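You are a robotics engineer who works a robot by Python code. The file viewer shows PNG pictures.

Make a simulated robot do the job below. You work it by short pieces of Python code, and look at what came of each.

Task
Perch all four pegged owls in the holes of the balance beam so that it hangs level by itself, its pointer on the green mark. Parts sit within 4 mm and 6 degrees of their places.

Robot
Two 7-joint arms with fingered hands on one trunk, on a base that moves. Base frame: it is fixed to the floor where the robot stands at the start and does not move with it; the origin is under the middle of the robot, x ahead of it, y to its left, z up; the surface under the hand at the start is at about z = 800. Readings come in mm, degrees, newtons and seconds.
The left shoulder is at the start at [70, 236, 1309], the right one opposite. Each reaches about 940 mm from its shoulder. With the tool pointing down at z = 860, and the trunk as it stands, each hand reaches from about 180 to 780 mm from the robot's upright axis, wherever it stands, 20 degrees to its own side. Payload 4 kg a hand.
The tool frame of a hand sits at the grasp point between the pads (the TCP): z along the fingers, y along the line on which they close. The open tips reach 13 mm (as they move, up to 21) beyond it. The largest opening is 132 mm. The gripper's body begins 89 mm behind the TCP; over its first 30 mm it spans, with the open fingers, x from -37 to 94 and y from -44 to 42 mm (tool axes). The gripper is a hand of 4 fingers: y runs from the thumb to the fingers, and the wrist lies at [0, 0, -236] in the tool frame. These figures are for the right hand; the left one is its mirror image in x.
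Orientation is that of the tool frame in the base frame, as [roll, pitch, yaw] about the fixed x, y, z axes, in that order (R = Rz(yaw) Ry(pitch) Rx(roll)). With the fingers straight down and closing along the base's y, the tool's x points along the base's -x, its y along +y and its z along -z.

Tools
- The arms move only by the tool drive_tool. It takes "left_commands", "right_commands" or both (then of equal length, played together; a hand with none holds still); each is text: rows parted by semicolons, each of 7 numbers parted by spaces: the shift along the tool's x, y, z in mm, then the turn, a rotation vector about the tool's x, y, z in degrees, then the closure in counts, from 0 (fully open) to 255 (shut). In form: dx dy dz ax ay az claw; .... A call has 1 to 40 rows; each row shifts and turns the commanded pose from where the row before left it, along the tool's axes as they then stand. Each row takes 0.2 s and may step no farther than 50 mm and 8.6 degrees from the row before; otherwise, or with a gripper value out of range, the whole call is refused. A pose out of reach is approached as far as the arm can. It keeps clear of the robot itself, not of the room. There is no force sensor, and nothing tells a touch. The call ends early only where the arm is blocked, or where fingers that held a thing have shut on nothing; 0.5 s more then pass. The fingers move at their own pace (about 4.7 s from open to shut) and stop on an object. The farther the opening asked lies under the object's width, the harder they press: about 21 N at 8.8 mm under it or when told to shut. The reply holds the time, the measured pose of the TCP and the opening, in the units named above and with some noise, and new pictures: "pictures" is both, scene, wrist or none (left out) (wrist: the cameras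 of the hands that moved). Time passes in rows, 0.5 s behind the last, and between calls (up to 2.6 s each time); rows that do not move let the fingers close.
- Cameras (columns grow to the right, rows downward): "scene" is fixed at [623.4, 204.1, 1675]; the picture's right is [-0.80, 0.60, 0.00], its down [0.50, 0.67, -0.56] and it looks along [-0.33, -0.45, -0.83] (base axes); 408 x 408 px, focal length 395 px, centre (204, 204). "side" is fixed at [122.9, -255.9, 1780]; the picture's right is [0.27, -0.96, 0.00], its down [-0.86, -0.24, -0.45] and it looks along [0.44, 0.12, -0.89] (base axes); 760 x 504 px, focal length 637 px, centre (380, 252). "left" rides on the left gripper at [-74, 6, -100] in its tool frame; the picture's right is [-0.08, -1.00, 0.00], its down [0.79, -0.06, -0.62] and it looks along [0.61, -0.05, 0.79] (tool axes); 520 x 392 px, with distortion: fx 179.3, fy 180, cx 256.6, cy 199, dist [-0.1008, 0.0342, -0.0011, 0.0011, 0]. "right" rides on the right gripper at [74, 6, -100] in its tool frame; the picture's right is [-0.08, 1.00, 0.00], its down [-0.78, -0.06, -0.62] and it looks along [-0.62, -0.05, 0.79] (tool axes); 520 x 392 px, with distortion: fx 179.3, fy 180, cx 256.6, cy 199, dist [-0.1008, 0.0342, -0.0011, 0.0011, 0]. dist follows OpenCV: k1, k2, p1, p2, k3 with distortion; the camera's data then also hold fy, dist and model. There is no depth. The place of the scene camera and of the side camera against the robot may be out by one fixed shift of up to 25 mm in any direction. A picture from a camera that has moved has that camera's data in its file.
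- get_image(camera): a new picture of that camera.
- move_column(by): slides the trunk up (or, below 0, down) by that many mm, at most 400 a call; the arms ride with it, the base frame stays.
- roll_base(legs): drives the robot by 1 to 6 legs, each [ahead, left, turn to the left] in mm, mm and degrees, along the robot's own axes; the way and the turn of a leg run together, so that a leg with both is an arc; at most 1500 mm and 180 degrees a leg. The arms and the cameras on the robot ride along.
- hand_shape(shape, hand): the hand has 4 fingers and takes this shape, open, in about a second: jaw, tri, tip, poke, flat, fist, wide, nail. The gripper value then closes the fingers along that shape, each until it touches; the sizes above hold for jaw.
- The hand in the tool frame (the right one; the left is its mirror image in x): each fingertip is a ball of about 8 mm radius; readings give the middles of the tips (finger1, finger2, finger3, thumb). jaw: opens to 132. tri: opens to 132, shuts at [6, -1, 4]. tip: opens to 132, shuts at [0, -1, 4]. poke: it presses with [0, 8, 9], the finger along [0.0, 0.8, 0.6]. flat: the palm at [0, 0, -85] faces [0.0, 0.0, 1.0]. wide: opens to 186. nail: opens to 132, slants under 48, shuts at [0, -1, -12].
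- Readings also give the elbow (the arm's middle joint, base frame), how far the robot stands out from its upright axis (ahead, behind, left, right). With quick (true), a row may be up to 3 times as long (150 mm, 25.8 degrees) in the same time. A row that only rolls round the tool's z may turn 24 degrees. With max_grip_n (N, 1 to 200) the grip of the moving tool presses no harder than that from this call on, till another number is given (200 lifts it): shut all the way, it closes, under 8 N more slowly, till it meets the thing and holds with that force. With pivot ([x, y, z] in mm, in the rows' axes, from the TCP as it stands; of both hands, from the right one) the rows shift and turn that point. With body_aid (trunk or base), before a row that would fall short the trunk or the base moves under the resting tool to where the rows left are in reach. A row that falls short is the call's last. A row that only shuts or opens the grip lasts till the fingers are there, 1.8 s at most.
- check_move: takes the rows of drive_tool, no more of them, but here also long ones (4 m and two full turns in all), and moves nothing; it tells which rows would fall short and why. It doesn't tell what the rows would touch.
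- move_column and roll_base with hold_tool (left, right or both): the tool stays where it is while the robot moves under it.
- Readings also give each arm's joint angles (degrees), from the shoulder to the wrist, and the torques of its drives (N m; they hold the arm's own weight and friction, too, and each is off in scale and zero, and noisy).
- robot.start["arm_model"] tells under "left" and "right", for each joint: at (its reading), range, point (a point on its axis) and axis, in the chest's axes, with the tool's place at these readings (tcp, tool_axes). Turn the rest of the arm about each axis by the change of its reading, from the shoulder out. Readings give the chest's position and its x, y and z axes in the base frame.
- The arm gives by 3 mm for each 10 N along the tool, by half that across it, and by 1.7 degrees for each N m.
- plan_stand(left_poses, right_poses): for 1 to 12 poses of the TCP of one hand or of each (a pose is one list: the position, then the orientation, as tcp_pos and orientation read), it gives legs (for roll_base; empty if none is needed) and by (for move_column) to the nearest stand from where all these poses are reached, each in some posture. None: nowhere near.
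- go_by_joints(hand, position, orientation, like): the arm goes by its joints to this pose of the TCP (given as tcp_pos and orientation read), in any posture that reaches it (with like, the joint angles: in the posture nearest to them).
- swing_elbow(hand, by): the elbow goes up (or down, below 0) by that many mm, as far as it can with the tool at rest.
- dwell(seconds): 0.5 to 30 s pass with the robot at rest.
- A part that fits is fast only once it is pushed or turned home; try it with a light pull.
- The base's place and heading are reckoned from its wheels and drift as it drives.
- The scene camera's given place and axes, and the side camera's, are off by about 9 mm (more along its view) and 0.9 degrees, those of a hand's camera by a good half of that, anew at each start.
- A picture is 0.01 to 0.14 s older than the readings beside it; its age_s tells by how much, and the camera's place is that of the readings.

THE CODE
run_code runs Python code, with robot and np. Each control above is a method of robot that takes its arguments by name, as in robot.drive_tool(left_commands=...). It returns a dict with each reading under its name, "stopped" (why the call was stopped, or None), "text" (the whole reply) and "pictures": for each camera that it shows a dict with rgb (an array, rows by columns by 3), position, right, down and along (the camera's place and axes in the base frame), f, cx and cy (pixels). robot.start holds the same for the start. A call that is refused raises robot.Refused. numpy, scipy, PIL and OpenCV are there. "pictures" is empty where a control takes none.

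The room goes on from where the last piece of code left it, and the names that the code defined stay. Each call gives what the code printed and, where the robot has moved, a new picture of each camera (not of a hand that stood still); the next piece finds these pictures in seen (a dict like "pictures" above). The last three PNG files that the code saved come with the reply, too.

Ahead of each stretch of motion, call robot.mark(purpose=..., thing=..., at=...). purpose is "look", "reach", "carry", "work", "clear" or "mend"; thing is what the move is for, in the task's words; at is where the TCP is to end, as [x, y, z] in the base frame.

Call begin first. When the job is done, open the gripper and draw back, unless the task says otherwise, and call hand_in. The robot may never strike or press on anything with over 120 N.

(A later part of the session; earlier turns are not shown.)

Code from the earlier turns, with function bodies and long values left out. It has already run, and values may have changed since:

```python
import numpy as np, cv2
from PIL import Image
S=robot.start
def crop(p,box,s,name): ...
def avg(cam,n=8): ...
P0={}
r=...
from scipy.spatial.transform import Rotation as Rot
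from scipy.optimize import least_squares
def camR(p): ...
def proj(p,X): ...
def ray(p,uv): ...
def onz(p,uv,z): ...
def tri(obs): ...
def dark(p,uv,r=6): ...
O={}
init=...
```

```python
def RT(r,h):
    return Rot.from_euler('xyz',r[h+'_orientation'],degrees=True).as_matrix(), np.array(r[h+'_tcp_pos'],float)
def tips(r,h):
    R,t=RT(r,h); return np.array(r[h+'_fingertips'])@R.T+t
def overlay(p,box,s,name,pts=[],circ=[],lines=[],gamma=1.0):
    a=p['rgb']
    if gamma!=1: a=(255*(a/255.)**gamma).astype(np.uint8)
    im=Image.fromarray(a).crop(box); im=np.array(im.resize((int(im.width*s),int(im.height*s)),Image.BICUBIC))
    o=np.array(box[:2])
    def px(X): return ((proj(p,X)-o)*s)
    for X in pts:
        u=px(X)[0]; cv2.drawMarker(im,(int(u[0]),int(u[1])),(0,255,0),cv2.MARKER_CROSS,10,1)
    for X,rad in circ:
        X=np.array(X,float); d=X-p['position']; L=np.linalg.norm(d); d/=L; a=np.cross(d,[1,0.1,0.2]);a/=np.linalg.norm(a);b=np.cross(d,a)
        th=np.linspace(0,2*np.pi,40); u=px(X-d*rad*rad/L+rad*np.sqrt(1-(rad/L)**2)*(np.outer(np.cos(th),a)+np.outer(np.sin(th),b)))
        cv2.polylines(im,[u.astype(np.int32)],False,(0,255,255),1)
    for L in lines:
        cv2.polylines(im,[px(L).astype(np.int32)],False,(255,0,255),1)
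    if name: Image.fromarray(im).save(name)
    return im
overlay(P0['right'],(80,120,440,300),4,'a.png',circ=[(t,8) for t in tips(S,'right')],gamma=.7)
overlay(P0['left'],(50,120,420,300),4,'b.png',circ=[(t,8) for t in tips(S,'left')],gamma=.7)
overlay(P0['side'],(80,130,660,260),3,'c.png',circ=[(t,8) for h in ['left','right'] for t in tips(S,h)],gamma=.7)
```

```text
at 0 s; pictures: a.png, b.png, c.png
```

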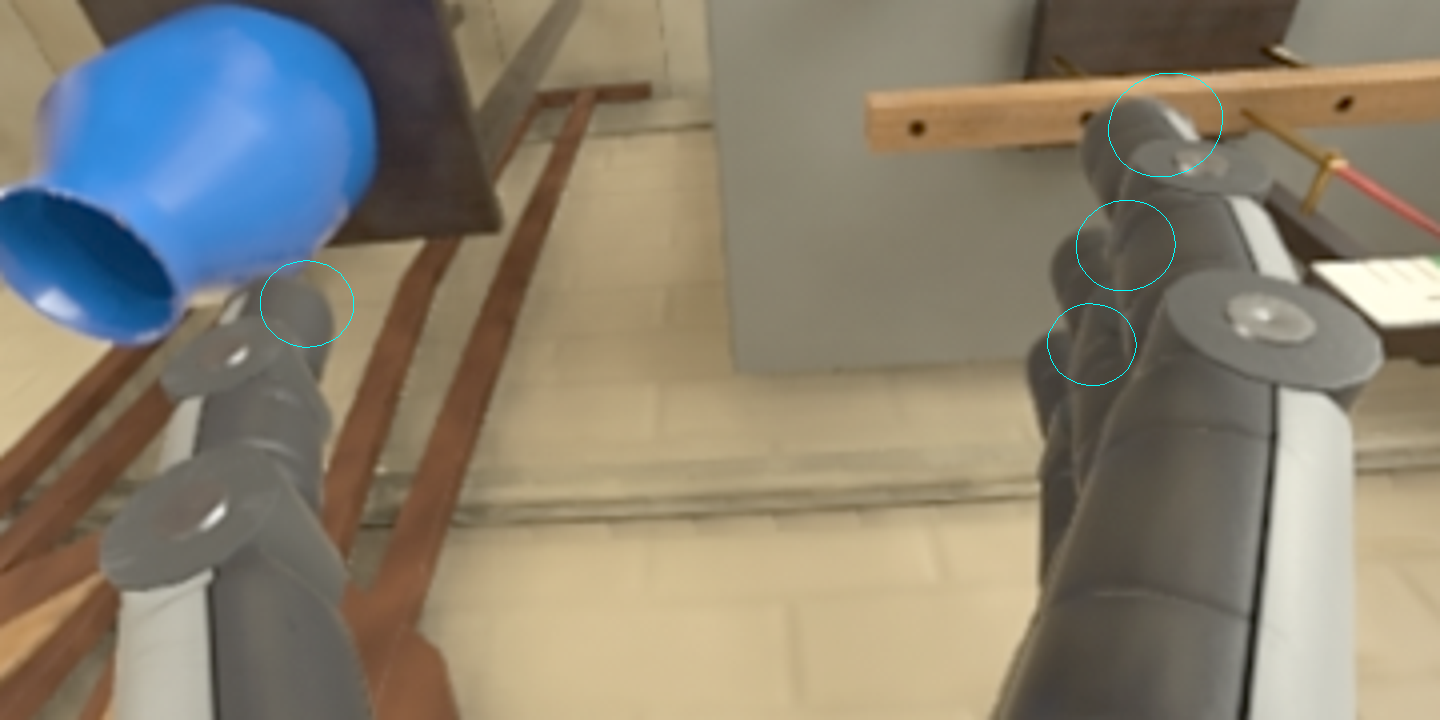

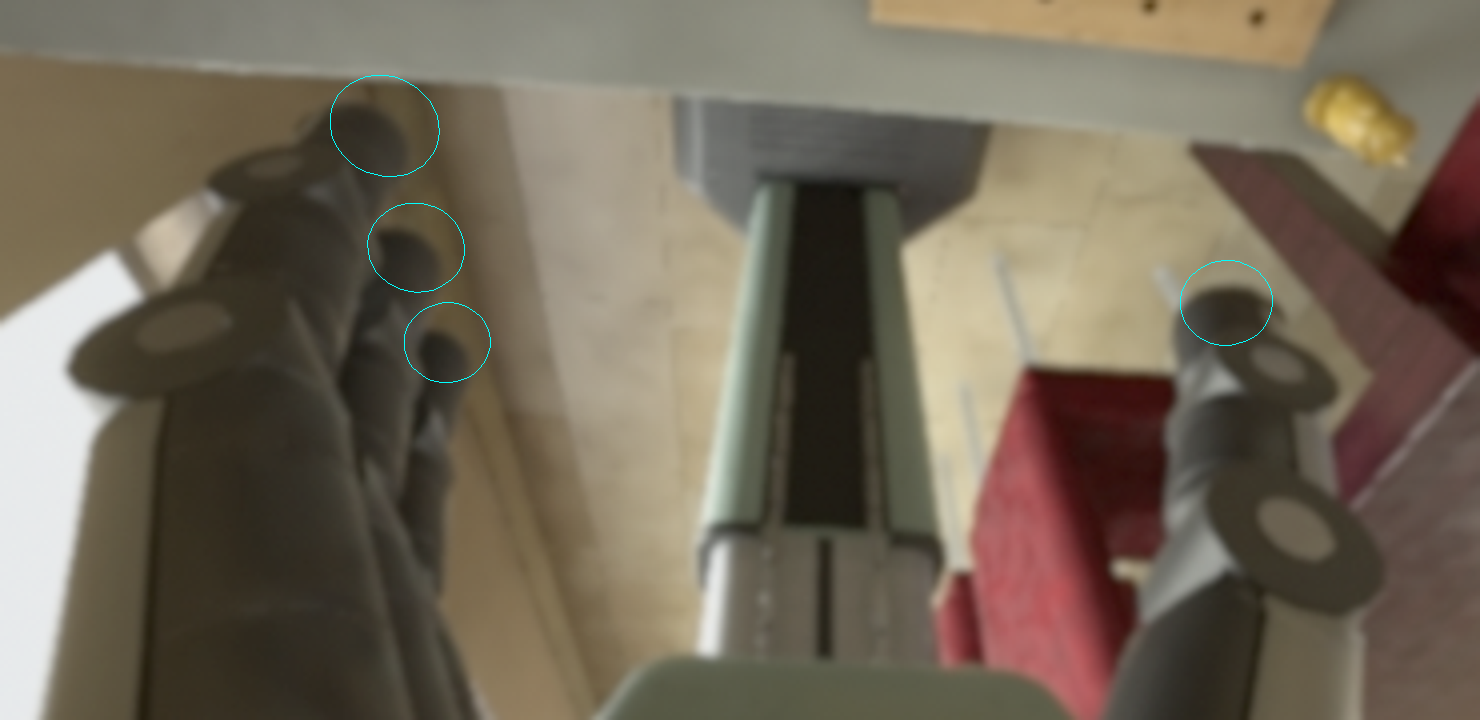

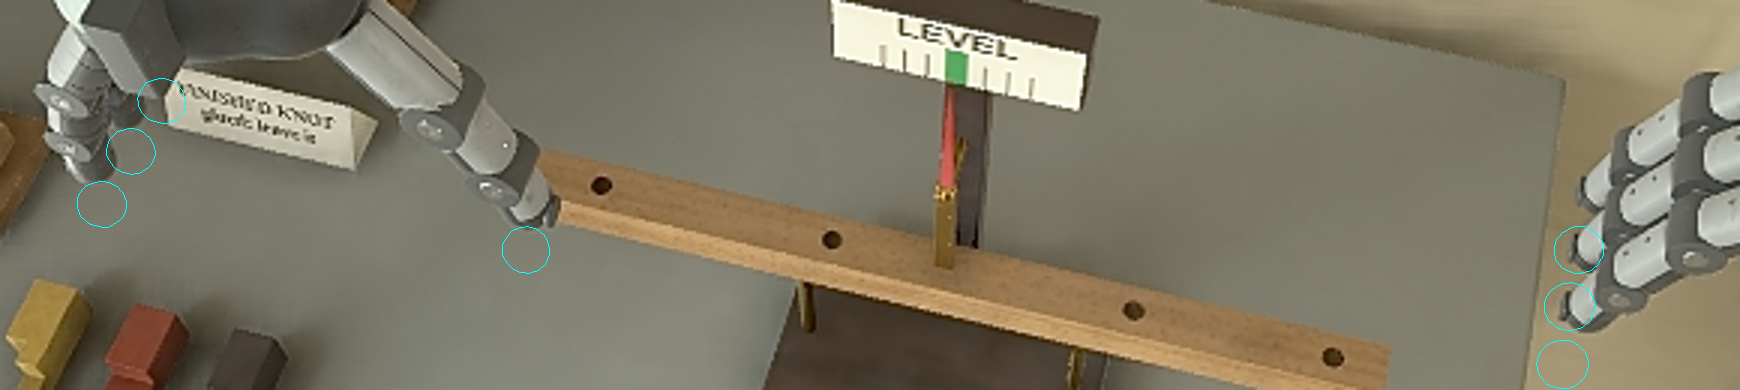

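```python
CAMS=['side','scene','left','right']
corr={c:np.zeros(6) for c in CAMS}
def fix(p,c,cr=None):
    cr=corr[c] if cr is None else cr
    R=camR(p); q=dict(p); q['position']=p['position']+R@cr[:3]
    R2=R@Rot.from_rotvec(np.radians(cr[3:])).as_matrix()
    q['right'],q['down'],q['along']=R2.T; return q
OBS=[]  # (pic,cam,id or xyz,uv,sigma)
for k in O:
    if k=='B3': continue
    for c,uv in O[k].items(): OBS.append((P0[c],c,k,uv,0.25))
OBS.append((P0['side'],'side','B3',O['B3']['side'],.25))
OBS.append((P0['scene'],'scene','B3',np.array([88.3,250.5]),.6))
def add(p,c,k,u,v,box,s,sig): OBS.append((p,c,k,np.array([box[0]+u/s,box[1]+v/s]),sig))
# corners
for k,(u,v) in dict(Kfl=(289,164),Kfr=(1044,358),Knl=(240,293),Knr=(1013,497)).items(): add(P0['side'],'side',k,u,v,(200,280),4,.8)
for k,(u,v) in dict(Kfl=(785,657),Kfr=(486,269),Knl=(865,597),Knr=(563,225),Pnl=(528,700),Pnr=(361,455),PV=(296,491),ST=(327,553)).items(): add(P0['scene'],'scene',k,u,v,(30,150),4,.8)
for k,(u,v) in dict(Kfl=(950,230),Kfr=(229,316),Knr=(247,153),Pnl=(638,566),Pnr=(305,577),PV=(667,800),ST=(557,738),Dtl=(1113,985),Dtr=(727,1007),Dbl=(968,910),Dbr=(640,931)).items(): add(P0['right'],'right',k,u,v,(280,0),5,.8)
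for k,(u,v) in dict(Kfl=(239,406),Kfr=(700,460),Knl=(231,500),Knr=(662,548),Pnl=(383,173),Pnr=(700,209)).items(): add(P0['left'],'left',k,u,v,(210,0),4,.8)
for k,(u,v) in dict(Pnl=(375,650),Pnr=(797,755),PV=(621,378),ST=(619,477),Dtl=(468,119),Dtr=(812,191),Dbl=(473,193),Dbr=(800,267)).items(): add(P0['side'],'side',k,u,v,(240,100),4,.8)
tr=tips(S,'right'); tl=tips(S,'left')
for X,uv in [(tr[0],(609.7,232.5)),(tr[1],(612.5,212.5)),(tr[2],(614.7,193)),(tl[2],(110,182.5)),(tl[3],(257.5,198.8))]: OBS.append((P0['side'],'side',X,np.array(uv),1.5))
for X,uv in [(tr[2],(49,85)),(tr[1],(61.9,79.8)),(tr[0],(74.4,75.3)),(tl[0],(280,291.4)),(tl[1],(295,281.4)),(tl[2],(308.9,272.1))]: OBS.append((P0['scene'],'scene',X,np.array(uv),1.2))
for X,d in zip(tr,[(-26,25),(-25,26),(-20,27),(-22,16)]): OBS.append((P0['right'],'right',X,proj(P0['right'],X)[0]+np.array(d)/4,2))
for X,d in zip(tl,[(-25,28),(-20,26),(-18,27),(-3,28)]): OBS.append((P0['left'],'left',X,proj(P0['left'],X)[0]+np.array(d)/4,2))
PT={}
LEVEL=[['R1','R2','R3','R4','Kfl','Kfr'],['B1','B2','B3','B4','ST'],['Pnl','Pnr'],['Dtl','Dtr'],['Dbl','Dbr']]
def BA(verbose=True):
    ids=sorted({o[2] for o in OBS if isinstance(o[2],str)})
    for k in ids:
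        if k not in PT: PT[k]=tri([(fix(o[0],o[1]),o[3]) for o in OBS if isinstance(o[2],str) and o[2]==k])[0]
    x0=np.concatenate([corr[c] for c in CAMS]+[np.zeros(3)]+[PT[k] for k in ids])
    groups={}
    for i,o in enumerate(OBS): groups.setdefault(id(o[0]),[]).append(i)
    def res(x):
        cr={c:x[6*i:6*i+6] for i,c in enumerate(CAMS)}; sh=x[24:27]; pt={k:x[27+3*i:30+3*i] for i,k in enumerate(ids)}
        e=np.zeros((len(OBS),2))
        for g in groups.values():
            p,c=OBS[g[0]][:2]; q=fix(p,c,cr[c])
            X=[pt[OBS[i][2]] if isinstance(OBS[i][2],str) else OBS[i][2] for i in g]
            e[g]=(proj(q,X)-np.array([OBS[i][3] for i in g]))/np.array([OBS[i][4] for i in g])[:,None]
        r=[e.ravel()]
        for c in ['side','scene']: r+= [(cr[c][:3]-camR(P0[c]).T@sh)/np.array([5,5,8]),cr[c][3:]/0.55]
        for c in ['left','right']: r+= [cr[c][:3]/np.array([3,3,4.5]),cr[c][3:]/0.33]
        r.append(sh/12)
        for L in LEVEL:
            z=np.array([pt[k][2] for k in L]); r.append((z-z.mean())/0.4)
        return np.concatenate(r)
    s=least_squares(res,x0,loss='soft_l1',f_scale=2); x=s.x
    sd=np.sqrt(np.diag(np.linalg.pinv(s.jac.T@s.jac)))
    for i,c in enumerate(CAMS):
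        corr[c]=x[6*i:6*i+6]; print(c,corr[c],sd[6*i:6*i+6])
    for i,k in enumerate(ids):
        PT[k]=x[27+3*i:30+3*i]
        if verbose: print(k,PT[k],sd[27+3*i:30+3*i])
    e=res(x)[:2*len(OBS)].reshape(-1,2); print('shift',x[24:27],'rms',np.sqrt((e**2).mean()))
    for o,ee in zip(OBS,e):
        if abs(ee).max()>2: print('out',o[1],o[2],ee*o[4])
BA()
for k in ['B1','B2','B3','B4']: print(k,PT[k]-PT['ST'],PT[k]-PT['PV'])
```

```text
side [-8.97 18.55 14.49  0.2   0.44  0.51] [2.91 3.11 1.45 0.25 0.2  0.12]
scene [ 9.36  0.39 23.91  0.08 -0.48 -0.35] [2.16 2.34 1.65 0.21 0.19 0.15]
left [ 2.33 -4.92  3.31  0.07 -0.14 -0.2 ] [1.15 0.93 1.23 0.24 0.19 0.17]
right [ 5.53 -3.38  0.14  0.32 -0.4  -0.08] [0.78 0.85 1.13 0.23 0.15 0.13]
B1 [581.8   34.01 927.34] [1.28 0.91 1.9 ]
B2 [581.78 -89.41 927.37] [1.22 0.78 1.84]
B3 [ 581.95 -245.11  927.31] [1.28 0.84 1.89]
B4 [ 582.07 -344.71  927.13] [1.27 0.92 1.87]
Dbl [ 590.93  -91.9  1071.95] [1.45 1.37 1.83]
Dbr [ 590.91 -203.04 1071.88] [1.52 1.13 1.85]
Dtl [ 591.63  -92.   1111.86] [1.38 1.36 1.62]
Dtr [ 591.87 -202.58 1111.97] [1.42 1.1  1.64]
Kfl [410.96   2.76 828.55] [1.61 1.25 2.22]
Kfr [ 411.5  -297.28  828.6 ] [1.68 1.24 2.22]
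Knl [355.97   2.43 829.16] [1.73 1.33 3.36]
Knr [ 356.13 -296.98  830.32] [1.68 1.25 3.05]
PV [ 581.04 -146.52  996.87] [1.34 1.08 2.06]
Pnl [533.1  -59.42 822.86] [1.74 1.22 2.8 ]
Pnr [ 533.54 -236.58  822.74] [1.77 1.32 2.8 ]
R1 [383.08 -42.91 828.54] [1.47 0.92 2.21]
R2 [ 382.95 -107.7   828.53] [1.46 0.86 2.18]
R3 [ 382.86 -177.52  828.66] [1.47 0.84 2.18]
R4 [ 382.92 -252.26  828.69] [1.49 0.88 2.19]
ST [ 581.89 -147.5   927.13] [1.53 1.21 1.9 ]
shift [-12.63   1.04 -16.31] rms 0.43612451433779525
B1 [ -0.09 181.51   0.21] [  0.76 180.53 -69.53]
B2 [-0.1  58.09  0.24] [  0.74  57.11 -69.5 ]
B3 [  0.07 -97.61   0.18] [  0.91 -98.59 -69.57]
B4 [   0.18 -197.22   -0.  ] [   1.03 -198.19  -69.75]
at 0 s; pictures: none, as the robot has not moved
```

```python
for c in ['side','scene','left','right']:
    p,_=avg(c,12); P0[c]['rgb']=p['rgb']
def tile(items,name,s=12,r=25,gamma=.75,cols=4):
    ims=[]
    for p,(u,v) in items:
        a=(255*(p['rgb']/255.)**gamma).astype(np.uint8)
        ims.append(np.array(Image.fromarray(a).crop((u-r,v-r,u+r,v+r)).resize((2*r*s,2*r*s),Image.BICUBIC)))
    rows=[np.hstack(ims[i:i+cols]) for i in range(0,len(ims),cols)]
    Image.fromarray(np.vstack(rows)).save(name)
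tile([(P0['side'],x) for x in [(238,317),(369,330),(467,328),(481,427)]],'a.png',cols=2)
tile([(P0['scene'],x) for x in [(244,337),(178,263),(130,226),(168,185)]],'b.png',s=15,r=20,cols=2)
tile([(P0['right'],x) for x in [(495,37),(394,68),(328,92),(314,25)]],'c.png',cols=2)
```

```text
at 0 s; pictures: a.png, b.png, c.png
```

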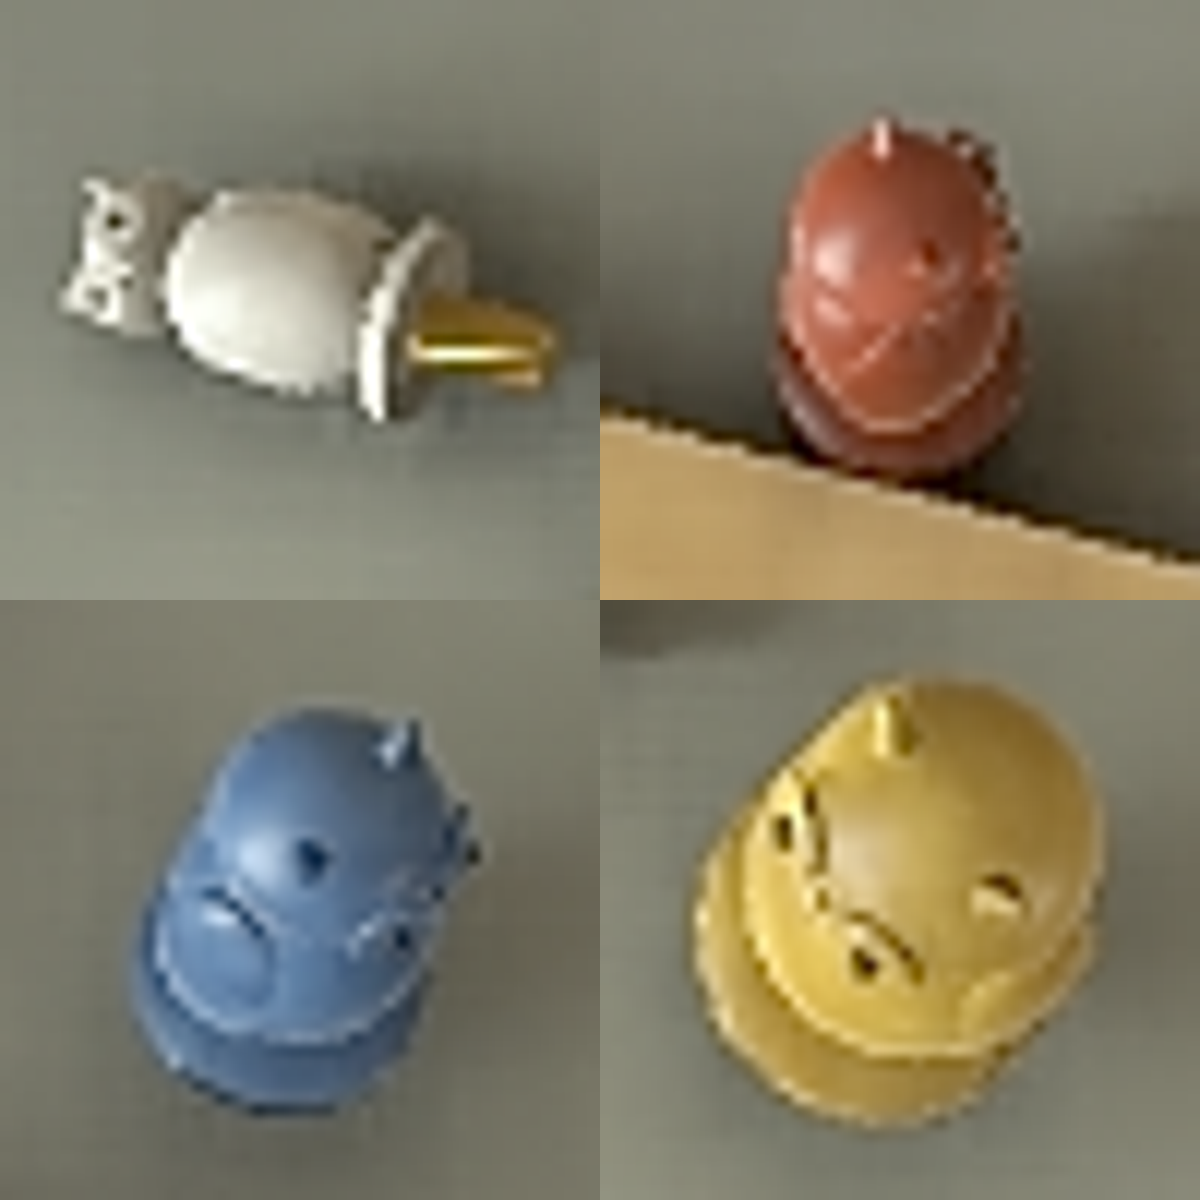

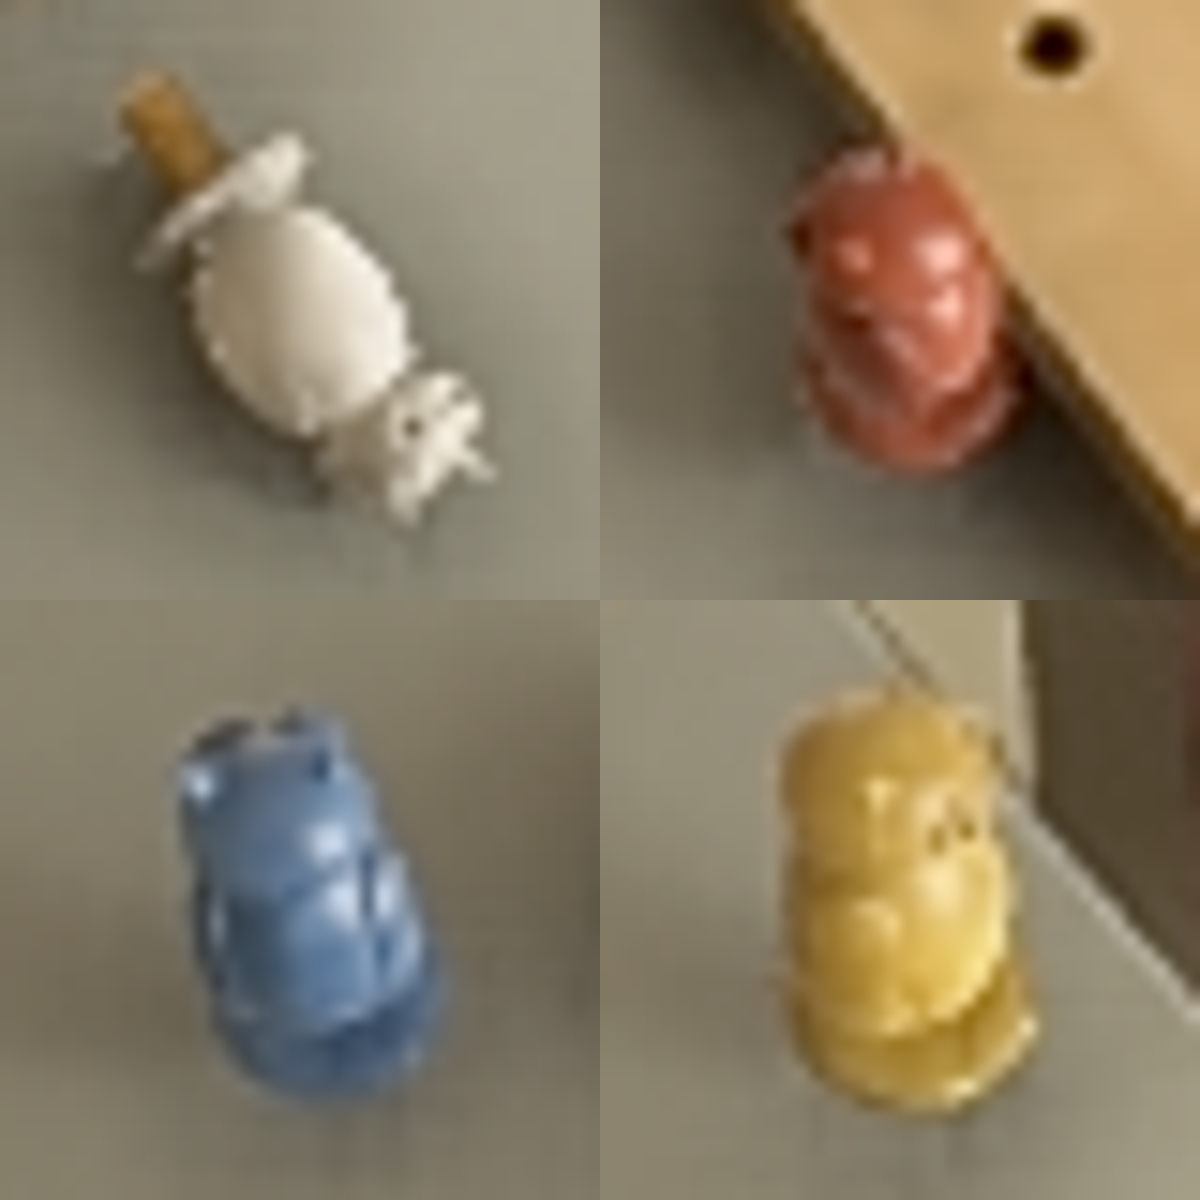

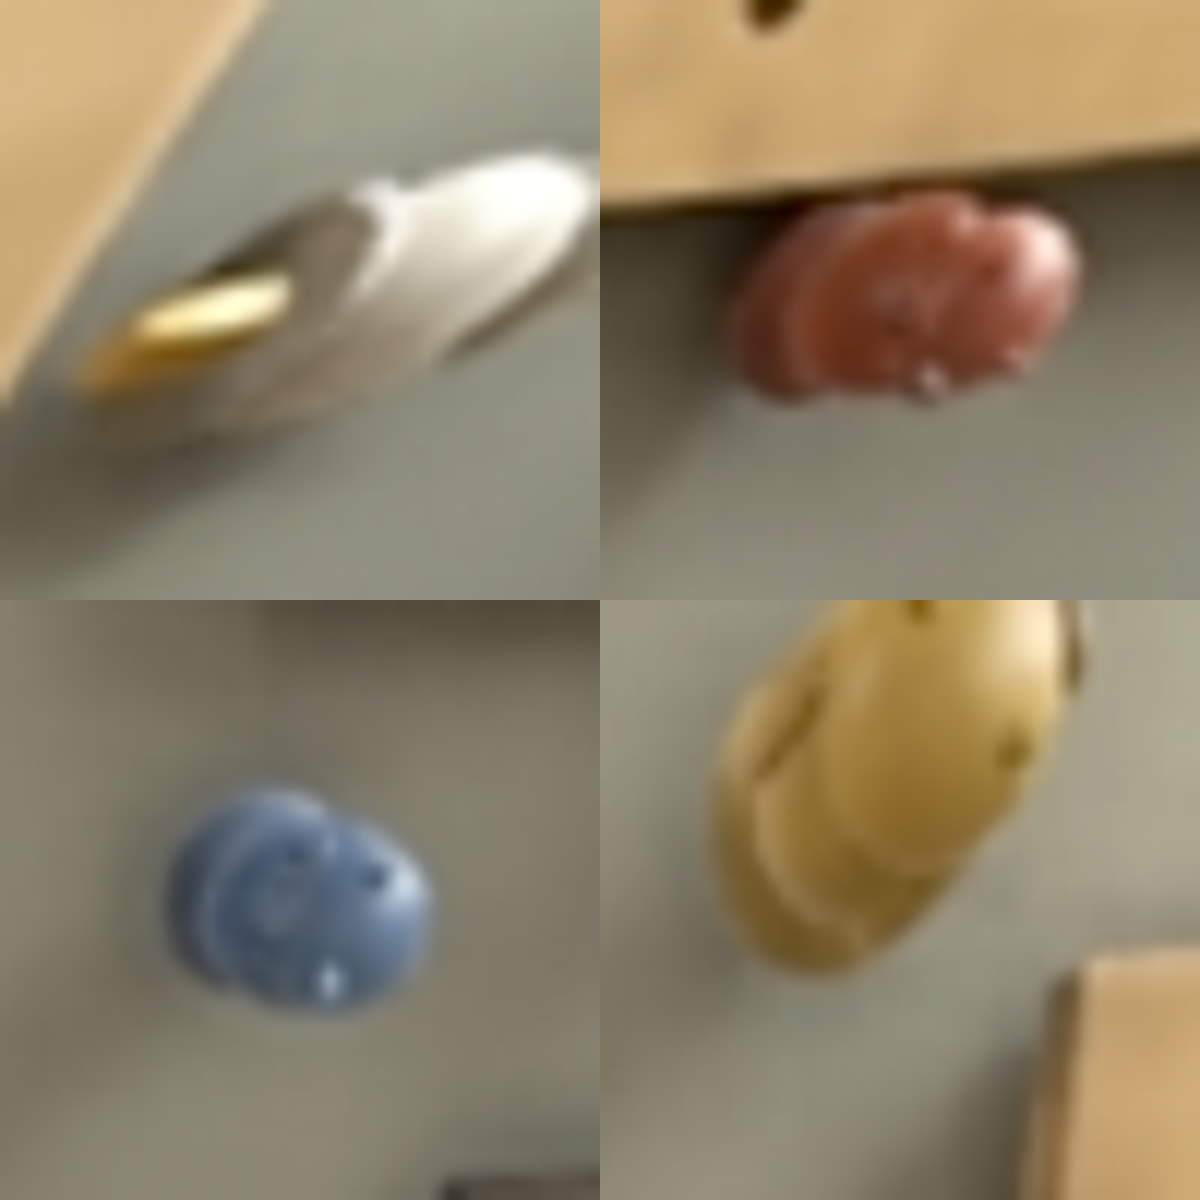

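```python
F0={c:fix(P0[c],c) for c in CAMS}
def contour(p,uv,r,col,s=8):
    u,v=uv; x0,y0=max(u-r,0),max(v-r,0)
    a=p['rgb'][y0:v+r,x0:u+r].astype(np.float32)
    a=cv2.resize(a,None,fx=s,fy=s,interpolation=cv2.INTER_CUBIC)
    R,G,B=a[...,0],a[...,1],a[...,2]
    f={'blue':(B-R)/(R+G+B+30),'yellow':(R-B)/(R+G+B+30),'red':(R-2*G+B)/(R+G+B+30)}[col]
    bg=np.percentile(f,30); m0=f>(bg+np.percentile(f,97))/2; fg=np.median(f[m0])
    m=(f>(bg+fg)/2).astype(np.uint8)
    cs,_=cv2.findContours(m,cv2.RETR_EXTERNAL,cv2.CHAIN_APPROX_NONE); c=max(cs,key=cv2.contourArea)[::8,0]
    c=c[(c[:,0]>1)&(c[:,1]>1)&(c[:,0]<m.shape[1]-2)&(c[:,1]<m.shape[0]-2)]
    return (c+.5)/s+[x0,y0]
def d_ell(o,D,c,a,h,ax=np.array([0,0,1.])):
    M=np.eye(3)+(a/h-1)*np.outer(ax,ax); oo=M@(o-c); DD=D@M; DD/=np.linalg.norm(DD,axis=1)[:,None]
    return np.linalg.norm(np.cross(DD,oo),axis=1)-a
def d_disk(o,D,c,r,t,ax=np.array([0,0,1.])):
    out=[]
    for dz in np.linspace(0,t,4):
        cc=c+ax*dz; X=o+D*(((cc-o)@ax)/(D@ax))[:,None]; out.append(np.linalg.norm(X-cc,axis=1)-r)
    return np.min(out,0)
loc={'red':dict(side=(369,330),scene=(178,263),right=(394,68),left=(335,101)),'blue':dict(side=(467,328),scene=(130,226),right=(328,92),left=(402,90)),'yellow':dict(side=(481,427),scene=(168,185),right=(314,25),left=(390,150))}
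OW={}
for col in loc:
    X,_=tri([(F0[c],uv) for c,uv in loc[col].items()])
    data=[]
    for c,uv in loc[col].items():
        ct=contour(F0[c],uv,26,col); data.append((F0[c]['position'],np.array([ray(F0[c],q) for q in ct]),{'side':1,'scene':.8,'right':.7,'left':.5}[c]))
    k={'red':.8,'blue':.92,'yellow':1}[col]
    x0=np.array([X[0],X[1],820,21*k,824+22*k,19*k,23*k,824+50*k,17*k,14*k])
    def res(x):
        r=[]
        for o,D,w in data:
            r.append(w*np.min([d_disk(o,D,np.array([x[0],x[1],x[2]]),x[3],4),d_ell(o,D,np.array([x[0],x[1],x[4]]),x[5],x[6]),d_ell(o,D,np.array([x[0],x[1],x[7]]),x[8],x[9])],0))
        r.append((x-x0)/6); return np.concatenate(r)
    s=least_squares(res,x0,loss='cauchy',f_scale=.7); OW[col]=s.x; print(col,X,s.x,np.median(abs(s.fun)))
def T2(c,cen,s,r,u,v): return (F0[c],np.array([cen[0]-r+u/s,cen[1]-r+v/s]))
W={}
for n,(a,b) in dict(eye1=((113,218),(412,428)),eye2=((97,295),(456,393)),peg=((548,352),(147,92)),body=((285,292),(303,320)),head=((135,255),(398,440)),disk=((422,322),(222,200)),ear1=((85,183),(408,517)),ear2=((62,305),(492,473))).items():
    W[n],e=tri([T2('side',(238,317),12,25,*a),T2('scene',(244,337),15,20,*b)]); print(n,W[n],e)
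print('table corner',tri([(F0['side'],(559,492)),(F0['scene'],(30+517/4,150+42/4))]), tri([(F0['side'],(560+252/6,100+338/6)),(F0['right'],(80+735/4,120+372/4))]))
```

```text
red [ 429.99 -148.74  845.25] [ 429.16 -148.8   816.9    15.67  839.44   15.14   19.46  862.86   13.88   21.58] 0.5985553369071859
blue [ 469.6  -292.17  852.49] [ 469.41 -291.45  820.78   18.08  844.65   17.3    23.4   869.56   15.39   24.18] 0.2749932728733899
yellow [ 337.05 -340.57  845.26] [ 331.74 -340.72  821.48   21.    845.59   19.7    24.06  881.27   17.03   16.35] 0.39484726509228985
eye1 [408.04  84.22 825.59] [array([ 0.1, -0. ]), array([0.1, 0. ])]
eye2 [398.9   83.75 821.06] [array([ 0.2, -0.1]), array([0.2, 0. ])]
peg [407.37  25.21 818.48] [array([-0.1,  0.1]), array([-0.2, -0. ])]
body [407.96  62.57 813.92] [array([ 0.1, -0.1]), array([0.2, 0. ])]
head [407.59  83.18 814.61] [array([ 0.3, -0.1]), array([0.4, 0.1])]
disk [407.69  43.08 816.53] [array([-0.1,  0. ]), array([-0.1, -0. ])]
ear1 [414.11  92.11 818.37] [array([ 0.2, -0.1]), array([0.2, 0. ])]
ear2 [399.64  92.47 809.05] [array([-0.2,  0.1]), array([-0.3, -0. ])]
table corner (array([ 283.61, -471.25,  790.41]), [array([-0.3,  0.2]), array([-0.7, -0.2])]) (array([ 881.46, -465.58,  799.76]), [array([-0.2,  0.3]), array([-0.2,  0.7])])
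at 0 s; pictures: none, as the robot has not moved
```

```python
import itertools
arms=np.array([181.3,57.9,-97.8,-197.4])
for nm,m in [('vol',np.array([26,31,36,41.])**3/26**3),('1234',np.arange(1,5.))]:
    L=sorted([(round(abs(m[list(p)]@arms),1),''.join('WRBY'[i] for i in p)) for p in itertools.permutations(range(4))]); print(nm,L[:5])
AM=S['arm_model']; last=S
def FK(h,q,r=None):
    r=r or last; m=AM[h]; R=np.eye(3); t=np.zeros(3); pts=[]
    for i in range(7):
        a=np.array(m['axis'][i]); p=np.array(m['point'][i]); pts.append(R@p+t)
        Ri=Rot.from_rotvec(a/np.linalg.norm(a)*np.radians(q[i]-m['at'][i])).as_matrix()
        t=t+R@(p-Ri@p); R=R@Ri
    C=np.array(r['chest axes']).T; c=np.array(r['chest position'])
    return C@R@np.array(m['tool_axes']).T, C@(R@np.array(m['tcp'])+t)+c, np.array(pts)@C.T+c
def IK(h,R,t,q0):
    rg=np.array(AM[h]['range']); q0=np.clip(q0,rg[:,0]+1,rg[:,1]-1); mid=rg.mean(1); hw=(rg[:,1]-rg[:,0])/2
    def f(q):
        R2,t2,_=FK(h,q); return np.concatenate([t2-t,np.degrees(Rot.from_matrix(R2@R.T).as_rotvec())*4,(q-q0)*0.01,0.5*((q-mid)/hw)**3])
    s=least_squares(f,q0,bounds=(rg[:,0],rg[:,1]),max_nfev=60); return s.x,np.linalg.norm(s.fun[:6])
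def ori(h,tilt,yaw):
    # fingers point down and towards azimuth yaw; hand camera on the low side
    s,c=np.sin(np.radians(tilt)),np.cos(np.radians(tilt))
    z=np.array([s,0,-c]); x=np.array([-c,0,-s])*(1 if h=='right' else -1)
    return Rot.from_euler('z',yaw,degrees=True).as_matrix()@np.array([x,np.cross(z,x),z]).T
for h in ['left','right']: print(FK(h,S[h+'_joint angles'])[1])
q0=np.array(S['right_joint angles'])
for n,t in [('red',(429,-149,868)),('blue',(469,-291,870)),('yel',(332,-341,880)),('B1',(582,34,980)),('B2',(582,-89,975)),('B3',(582,-245,990)),('B4',(582,-345,960))]:
    for yaw in [-20,0,30]:
        q,e=IK('right',ori('right',32,yaw),np.array(t),q0); print(n,yaw,q.round(),round(e,1),FK('right',q)[2][3].round())
for h in ['left','right']:
    for a in [20,35,50]:
        q,e=IK(h,ori(h,-a,90),np.array([408,62,816]),np.array(S[h+'_joint angles'])); print(h,'white',a,q.round(),round(e,1))
        for yaw in [-60,-30,0,45,90]:
            q2,e=IK(h,ori(h,90-a,yaw),np.array([582,-345,960]),q); print('     B4',yaw,q2.round(),round(e,1))
```

```text
vol [(np.float64(1.5), 'BRYW'), (np.float64(77.3), 'RYBW'), (np.float64(79.1), 'YWRB'), (np.float64(87.5), 'RYWB'), (np.float64(119.9), 'RBYW')]
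1234 [(np.float64(4.7), 'YWRB'), (np.float64(52.3), 'RBYW'), (np.float64(71.1), 'BRYW'), (np.float64(94.9), 'YWBR'), (np.float64(95.8), 'RYWB')]
[ 405.29   35.86 1214.81]
[ 477.04 -463.25 1223.55]
red -20 [-66. 147.  30. 135. -33. -39.  97.] 86.5 [ 355. -413. 1406.]
red 0 [-66. 147.  24. 136. -20. -42.  70.] 61.2 [ 354. -415. 1404.]
red 30 [-66. 147.  16. 133.  -1. -35.  32.] 29.3 [ 352. -418. 1402.]
blue -20 [-66. 147.  19. 128. -30. -43.  93.] 17.6 [ 353. -417. 1402.]
blue 0 [-66. 141.  12. 128.  -9. -44.  56.] 0.0 [ 331. -452. 1392.]
blue 30 [-65. 119.  15. 123.  -5. -21.   6.] 0.0 [ 240. -537. 1356.]
yel -20 [-42.  68.  -1. 144. -30. -68.  21.] 0.3 [   7. -559. 1192.]
yel 0 [-32. 100. -33. 143.  11. -48.  -0.] 0.0 [ 113. -582. 1329.]
yel 30 [-22. 108. -43. 136.   9. -19. -18.] 0.0 [ 123. -574. 1381.]
B1 -20 [-66. 147.  56. 121. -42. -20.  94.] 156.8 [ 356. -404. 1417.]
B1 0 [-66. 147.  54. 121. -34. -21.  73.] 128.7 [ 356. -405. 1416.]
B1 30 [-66. 147.  50. 118. -25. -15.  44.] 92.7 [ 356. -406. 1414.]
B2 -20 [-66. 147.  53. 119. -50. -23.  96.] 84.3 [ 356. -405. 1415.]
B2 0 [-66. 147.  50. 119. -42. -24.  75.] 54.0 [ 356. -406. 1414.]
B2 30 [-66. 147.  45. 115. -29. -17.  43.] 14.2 [ 356. -407. 1412.]
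B3 -20 [-64. 147.  46. 116. -59. -24.  97.] 0.0 [ 352. -407. 1422.]
B3 0 [-58. 140.  37. 119. -41. -23.  68.] 0.0 [ 319. -446. 1435.]
B3 30 [-55. 131.  30. 116. -24.  -7.  27.] 0.0 [ 279. -491. 1424.]
B4 -20 [-59. 136.  31. 114. -44. -26.  81.] 0.0 [ 309. -465. 1419.]
B4 0 [-55. 128.  25. 115. -29. -20.  50.] 0.0 [ 269. -503. 1412.]
B4 30 [-53. 121.  21. 108. -19.   0.  12.] 0.0 [ 238. -528. 1399.]
left white 20 [ 103.   10. -147.  114.  -21.   -9. -172.] 40.7
     B4 -60 [  91.  -23. -147.   96.  -84. -115. -172.] 309.5
     B4 -30 [  89.  -23. -147.   96.  -84. -105. -172.] 297.3
     B4 0 [  95.  -23. -133.  102.  -84.  -78. -172.] 305.0
     B4 45 [  99.  -23. -114.   91.  -84.  -37. -172.] 319.7
     B4 90 [  97.  -23. -106.   66.  -82.   -3. -172.] 331.9
left white 35 [ 102.   15. -147.  115.  -14.  -10. -172.] 81.1
     B4 -60 [  95.  -23. -147.  104.  -84. -111. -172.] 338.5
     B4 -30 [  92.  -23. -147.  102.  -84. -102. -172.] 315.8
     B4 0 [  99.  -23. -128.  106.  -84.  -69. -172.] 304.5
     B4 45 [  98.  -23. -111.   90.  -84.  -34. -172.] 292.9
     B4 90 [ 102.  -23. -111.   66.  -70.    7. -172.] 285.4
left white 50 [ 100.   20. -147.  113.   -6.   -5. -172.] 121.4
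     B4 -60 [  98.  -23. -147.  111.  -84. -107. -172.] 370.7
     B4 -30 [  97.  -23. -141.  111.  -84.  -92. -172.] 339.3
     B4 0 [ 100.  -23. -123.  108.  -84.  -62. -172.] 310.5
     B4 45 [ 120.  -23. -125.   88.  -43.    2. -172.] 263.6
     B4 90 [ 103.  -23. -115.   64.  -61.   13. -172.] 238.7
right white 20 [-66. 147.  43. 130. -34.  -6.  -5.] 248.1
     B4 -60 [-66. 132.  11. 129.  23. -88.  48.] 140.1
     B4 -30 [-66. 143.  13. 123. -11. -77.  77.] 47.4
     B4 0 [-66. 138.  -5. 120.  53. -51.  14.] 26.5
     B4 45 [-66. 118.   2.  98.  44.  15.  -2.] 17.6
     B4 90 [-66. 123.  13.  81.  28.  57. -16.] 74.8
right white 35 [-66. 147.  46. 131. -41.  -5.  -3.] 286.5
     B4 -60 [-66. 147.  39. 113. -73. -32. 134.] 72.0
     B4 -30 [-66. 147.  28. 120. -53. -54. 110.] 17.2
     B4 0 [-66. 116.  21. 122.  11. -44.  17.] 0.0
     B4 45 [-65. 107.  24. 101.   5.  17. -13.] 0.0
     B4 90 [-66. 130.  11.  78.  22.  57. -19.] 36.7
right white 50 [-66. 147.  48. 131. -48.  -5.  -2.] 327.9
     B4 -60 [-66. 147.  41. 108. -69. -21. 130.] 35.6
     B4 -30 [-66. 141.  37. 115. -56. -37. 100.] 0.0
     B4 0 [-61. 118.  32. 119. -25. -32.  40.] 0.0
     B4 45 [-60. 112.  29. 103. -16.  13.  -9.] 0.0
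     B4 90 [-66. 138.   9.  75.  15.  56. -21.] 1.9
at 0 s; pictures: none, as the robot has not moved
```

```python
def rodr(a,th):
    K=np.array([[0,-a[2],a[1]],[a[2],0,-a[0]],[-a[1],a[0],0]]); return np.eye(3)+np.sin(th)*K+(1-np.cos(th))*K@K
AMn={h:dict(a=[np.array(a)/np.linalg.norm(a) for a in AM[h]['axis']],p=np.array(AM[h]['point']),at=np.array(AM[h]['at']),rg=np.array(AM[h]['range']),T=np.array(AM[h]['tool_axes']).T,tcp=np.array(AM[h]['tcp'])) for h in AM}
def FKJ(h,q,dz=0):
    m=AMn[h]; R=np.array(last['chest axes']).T; t=np.array(last['chest position'])+[0,0,dz]; P=[];A=[]
    for i in range(7):
        p=m['p'][i]; P.append(R@p+t); A.append(R@m['a'][i]); Ri=rodr(m['a'][i],np.radians(q[i]-m['at'][i])); t=t+R@(p-Ri@p); R=R@Ri
    x=R@m['tcp']+t; P=np.array(P);A=np.array(A)
    return R@m['T'],x,P,np.vstack([np.cross(A,x-P).T*np.pi/180,A.T*4])
def IK(h,R,t,q0,dz=0,n=80,gain=3):
    rg=AMn[h]['rg']; mid=rg.mean(1); hw=(rg[:,1]-rg[:,0])/2; q=np.array(q0,float)
    for i in range(n):
        R2,x,P,J=FKJ(h,q,dz); e=np.concatenate([t-x,4*np.degrees(Rot.from_matrix(R@R2.T).as_rotvec())])
        Ji=J.T@np.linalg.inv(J@J.T+0.05*np.eye(6)); u=(q-mid)/hw
        d=Ji@e+((np.eye(7)-Ji@J)@(-gain*u**5*3) if i<n-8 else 0); d*=min(1,15/(abs(d).max()+1e-9)); q=np.clip(q+d,rg[:,0],rg[:,1])
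    return q,np.linalg.norm(e)
def margin(h,q):
    rg=AMn[h]['rg']; return np.minimum(q-rg[:,0],rg[:,1]-q).min()
rng=np.random.default_rng(0)
def allIK(h,R,t,dz=0,N=10):
    out=[];rg=AMn[h]['rg']
    for i in range(N):
        q,e=IK(h,R,np.array(t,float),rng.uniform(rg[:,0],rg[:,1]),dz)
        if e<1 and all(abs(q-o).max()>40 for o in out): out.append(q)
    return sorted(out,key=lambda q:-margin(h,q))
for n,t in [('red',(429,-149,868)),('blue',(469,-291,870)),('yel',(332,-341,880)),('B1',(582,34,980)),('B2',(582,-89,975)),('B3',(582,-245,990)),('B4',(582,-345,960))]:
    for yaw in [0,30]:
        print(n,yaw,[(q.round().tolist(),round(margin('right',q))) for q in allIK('right',ori('right',32,yaw),t)[:2]])
for h in ['left','right']:
    for a in [20,40]:
        print(h,'white',a,[(q.round().tolist(),round(margin(h,q))) for q in allIK(h,ori(h,-a,90),(408,62,816),N=20)[:2]])
        print(h,'white cam on head side',a,[(q.round().tolist(),round(margin(h,q))) for q in allIK(h,ori(h,a,-90),(408,62,816),N=20)[:2]])
        for yaw in [-60,-30,0,45,90]:
            print('    B4',yaw,[(q.round().tolist(),round(margin(h,q))) for q in allIK(h,ori(h,90-a,yaw),(582,-345,960))[:2]])
```

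```text
red 0 [([78.0, 34.0, -114.0, 129.0, -74.0, -59.0, 94.0], 10)]
red 30 [([17.0, 53.0, -45.0, 130.0, -55.0, -51.0, 1.0], 14), ([51.0, 60.0, -86.0, 131.0, -39.0, -47.0, 10.0], 13)]
blue 0 [([4.0, 58.0, -24.0, 126.0, -57.0, -54.0, 17.0], 18), ([51.0, 71.0, -83.0, 127.0, -41.0, -49.0, 31.0], 17)]
blue 30 [([50.0, 78.0, -83.0, 122.0, -31.0, -23.0, -6.0], 22), ([1.0, -9.0, 16.0, 119.0, 68.0, -105.0, 158.0], 10)]
yel 0 [([159.0, 83.0, 137.0, 143.0, 8.0, -48.0, -1.0], 1), ([-13.0, 97.0, -50.0, 143.0, 7.0, -48.0, -1.0], 1)]
yel 30 [([61.0, 102.0, -111.0, 136.0, -13.0, -20.0, -22.0], 8), ([-11.0, 105.0, -51.0, 136.0, 4.0, -19.0, -19.0], 8)]
B1 0 [([28.0, -1.0, -40.0, 102.0, -17.0, -101.0, -33.0], 14), ([100.0, 3.0, -111.0, 96.0, -70.0, -24.0, 93.0], 14)]
B1 30 [([86.0, 21.0, -95.0, 102.0, -62.0, -29.0, 45.0], 22), ([17.0, -12.0, -22.0, 107.0, -9.0, -95.0, -88.0], 11)]
B2 0 [([97.0, 25.0, -110.0, 110.0, -69.0, -31.0, 83.0], 15), ([28.0, 16.0, -48.0, 112.0, 46.0, -101.0, -85.0], 14)]
B2 30 [([80.0, 41.0, -89.0, 111.0, -60.0, -28.0, 31.0], 24), ([13.0, -10.0, -11.0, 114.0, 19.0, -99.0, -127.0], 13)]
B3 0 [([13.0, 9.0, -10.0, 120.0, 29.0, -101.0, -106.0], 14), ([-58.0, 140.0, 36.0, 119.0, -40.0, -23.0, 69.0], 7)]
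B3 30 [([69.0, 63.0, -73.0, 113.0, -60.0, -17.0, 11.0], 24), ([-53.0, 133.0, 26.0, 116.0, -21.0, -7.0, 28.0], 13)]
B4 0 [([75.0, 69.0, -87.0, 113.0, -56.0, -29.0, 35.0], 28), ([13.0, -5.0, 18.0, 116.0, 13.0, -96.0, -121.0], 18)]
B4 30 [([68.0, 73.0, -79.0, 106.0, -50.0, -8.0, -3.0], 34), ([-50.0, 125.0, 15.0, 108.0, -14.0, 1.0, 15.0], 16)]
left white 20 [([52.0, 39.0, -79.0, 108.0, -66.0, -22.0, 146.0], 18), ([-4.0, -6.0, -18.0, 111.0, 42.0, -107.0, -23.0], 8)]
left white cam on head side 20 [([63.0, 40.0, -93.0, 110.0, -57.0, -18.0, -30.0], 27), ([-0.0, -1.0, -25.0, 110.0, 58.0, -110.0, 150.0], 5)]
    B4 -60 [([46.0, -5.0, -75.0, 68.0, -8.0, -19.0, -44.0], 18)]
    B4 -30 [([45.0, -17.0, -90.0, 63.0, 29.0, -46.0, -44.0], 6)]
    B4 0 []
    B4 45 []
    B4 90 []
left white 40 [([29.0, 46.0, -56.0, 106.0, -57.0, -9.0, 123.0], 27)]
left white cam on head side 40 [([37.0, 48.0, -67.0, 106.0, -51.0, -6.0, -54.0], 33)]
    B4 -60 [([53.0, -13.0, -65.0, 61.0, -35.0, -35.0, -36.0], 10)]
    B4 -30 [([48.0, -20.0, -73.0, 63.0, -5.0, -61.0, -32.0], 3)]
    B4 0 []
    B4 45 []
    B4 90 []
right white 20 [([82.0, -23.0, -122.0, 67.0, -80.0, 5.0, 1.0], 0)]
right white cam on head side 20 []
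    B4 -60 [([56.0, 43.0, -90.0, 103.0, 3.0, -115.0, 27.0], 0)]
    B4 -30 [([-6.0, 5.0, -14.0, 116.0, 51.0, -35.0, -103.0], 28), ([75.0, 52.0, -110.0, 116.0, -50.0, -92.0, 76.0], 23)]
    B4 0 [([34.0, 74.0, -83.0, 118.0, 37.0, -37.0, -27.0], 26), ([-15.0, 13.0, 15.0, 119.0, -19.0, -33.0, -68.0], 25)]
    B4 45 [([44.0, 80.0, -81.0, 96.0, 7.0, 26.0, -24.0], 48), ([-4.0, 58.0, -3.0, 94.0, -38.0, 21.0, -48.0], 46)]
    B4 90 [([77.0, 51.0, -114.0, 46.0, -30.0, 86.0, -61.0], 29), ([65.0, 49.0, -113.0, 38.0, 48.0, 90.0, 8.0], 25)]
right white 40 []
right white cam on head side 40 []
    B4 -60 [([38.0, 43.0, -60.0, 107.0, 16.0, -110.0, -2.0], 5), ([104.0, 17.0, -139.0, 99.0, -84.0, -25.0, 146.0], 0)]
    B4 -30 [([8.0, 0.0, -11.0, 116.0, 76.0, -61.0, -134.0], 8), ([84.0, 51.0, -106.0, 115.0, -78.0, -62.0, 96.0], 6)]
    B4 0 [([-1.0, 22.0, 16.0, 119.0, -54.0, -57.0, -33.0], 25), ([60.0, 77.0, -86.0, 121.0, -18.0, -43.0, 12.0], 23)]
    B4 45 [([17.0, 71.0, -26.0, 100.0, -43.0, 8.0, -33.0], 41), ([-55.0, 119.0, 7.0, 102.0, 13.0, 14.0, -4.0], 11)]
    B4 90 [([86.0, 53.0, -109.0, 57.0, -59.0, 60.0, -77.0], 25)]
at 0 s; pictures: none, as the robot has not moved
```

```python
from scipy.interpolate import PchipInterpolator, CubicSpline
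def rv(v): return Rot.from_rotvec(np.radians(v)).as_matrix()
def logR(R): return np.degrees(Rot.from_matrix(R).as_rotvec())
def rows_of(poses,claws):
    out=[]
    if np.isscalar(claws): claws=[claws]*(len(poses)-1)
    for (R0,t0),(R1,t1),c in zip(poses[:-1],poses[1:],claws):
        out.append(' '.join('%.3f'%v for v in list(R0.T@(t1-t0))+list(logR(R0.T@R1)))+' %d'%round(c))
    return ';'.join(out)
def sample(fn,step=38,turn=7.8,ease=(2,3)):
    # fn(s)->(R,t), s in 0..1; even pace with eased ends
    ss=np.linspace(0,1,241); ps=[fn(s) for s in ss]
    c=np.concatenate([[0],np.cumsum([max(np.linalg.norm(b[1]-a[1])/step,np.linalg.norm(logR(a[0].T@b[0]))/turn,1e-9) for a,b in zip(ps[:-1],ps[1:])])])
    for n in range(1,200):
        i=np.arange(n); w=np.minimum(1,np.minimum((i+1)/(ease[0]+1),(n-i)/(ease[1]+1)))
        if w.sum()>=c[-1]: break
    u=np.concatenate([[0],np.cumsum(w)])/w.sum()*c[-1]
    return [fn(s) for s in np.interp(u,c,ss)]
def bez(P):
    P=np.array(P,float)
    def f(s):
        Q=P
        while len(Q)>1: Q=Q[:-1]*(1-s)+Q[1:]*s
        return Q[0]
    return f
def ramp(s,a,b): return float(np.clip((s-a)/(b-a),0,1))
def slerp(R0,R1,s): return R0@rv(logR(R0.T@R1)*s)
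def claw(w): return 255*(1-w/132)
def track(h,poses,q,dz=0):
    out=[]
    for R,t in poses:
        q,e=IK(h,R,t,q,dz,n=14); out.append(np.r_[q,e,margin(h,q)])
    return np.array(out)
R0,t0=RT(S,'left')
pre=np.array([408,85,900.])
for tot in [-90,270]:
    pos=bez([t0,(405,100,1150),(408,100,1000),pre])
    fn=lambda s:(rv([-38*ramp(s,.1,1),0,0])@rv([0,0,tot*ramp(s,0,.9)])@R0,pos(s))
    ps=sample(fn); print(tot,len(ps),logR(ps[-1][0].T@ori('left',-38,90)))
    print(track('left',ps,S['left_joint angles'])[::3].round())
    ps=ps if len(ps)<=41 else ps[::2]+[ps[-1]]
    print(robot.check_move(left_commands=rows_of(ps,100))['text'])
```

```text
-90 17 [ 0.2 -0.1 -0.1]
[[ 137.   18. -104.  113.  -73.   41.  -84.    0.   11.]
 [ 136.   23. -109.  120.  -66.   37.  -97.    0.   18.]
 [ 126.   36. -109.  128.  -63.   24. -121.    0.   16.]
 [ 111.   46. -109.  130.  -58.   11. -151.    0.   14.]
 [ 105.   50. -123.  128.  -40.    3. -172.   52.    0.]
 [ 113.   36. -147.  122.   -2.    7. -172.  125.    0.]]
left hand would fall short: row 12, 13, 14, 15, 16 (row 12: joint 3, 7 at its end (1 is at the shoulder); short by 13.0 mm and 4.0 degrees; another posture of the arm reaches the last pose; with body_aid the robot looks for a place from which the rows are in reach)
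left fingertips at the last pose, as now bent (base frame): [[481.0, 64.0, 912.0], [481.0, 82.0, 898.0], [481.0, 100.0, 884.0], [331.0, 82.0, 898.0]]
270 40 [ 0.2 -0.1 -0.1]
[[ 137.   18. -104.  113.  -73.   41.  -84.    0.   11.]
 [ 139.   19. -108.  116.  -69.   41.  -68.    0.   15.]
 [ 136.   22. -108.  119.  -68.   38.  -45.    0.   16.]
 [ 132.   27. -107.  122.  -67.   33.  -22.    0.   17.]
 [ 128.   32. -106.  125.  -67.   28.   -0.    0.   17.]
 [ 123.   36. -105.  127.  -66.   23.   21.    0.   17.]
 [ 117.   41. -105.  129.  -65.   19.   41.    0.   15.]
 [ 111.   44. -103.  130.  -64.   14.   60.    0.   14.]
 [ 104.   48. -102.  130.  -63.    9.   79.    0.   14.]
 [  97.   51.  -99.  129.  -61.    5.   96.    0.   15.]
 [  88.   53.  -96.  128.  -59.    2.  113.    0.   16.]
 [  79.   55.  -92.  126.  -57.   -1.  130.    0.   18.]
 [  69.   57.  -86.  123.  -55.   -2.  146.    0.   21.]
 [  57.   57.  -80.  119.  -50.   -2.  141.    0.   25.]]
every row is in reach
left fingertips at the last pose, as now bent (base frame): [[480.0, 64.0, 912.0], [480.0, 82.0, 898.0], [480.0, 100.0, 884.0], [330.0, 82.0, 898.0]]
at 0 s; pictures: scene, side
```

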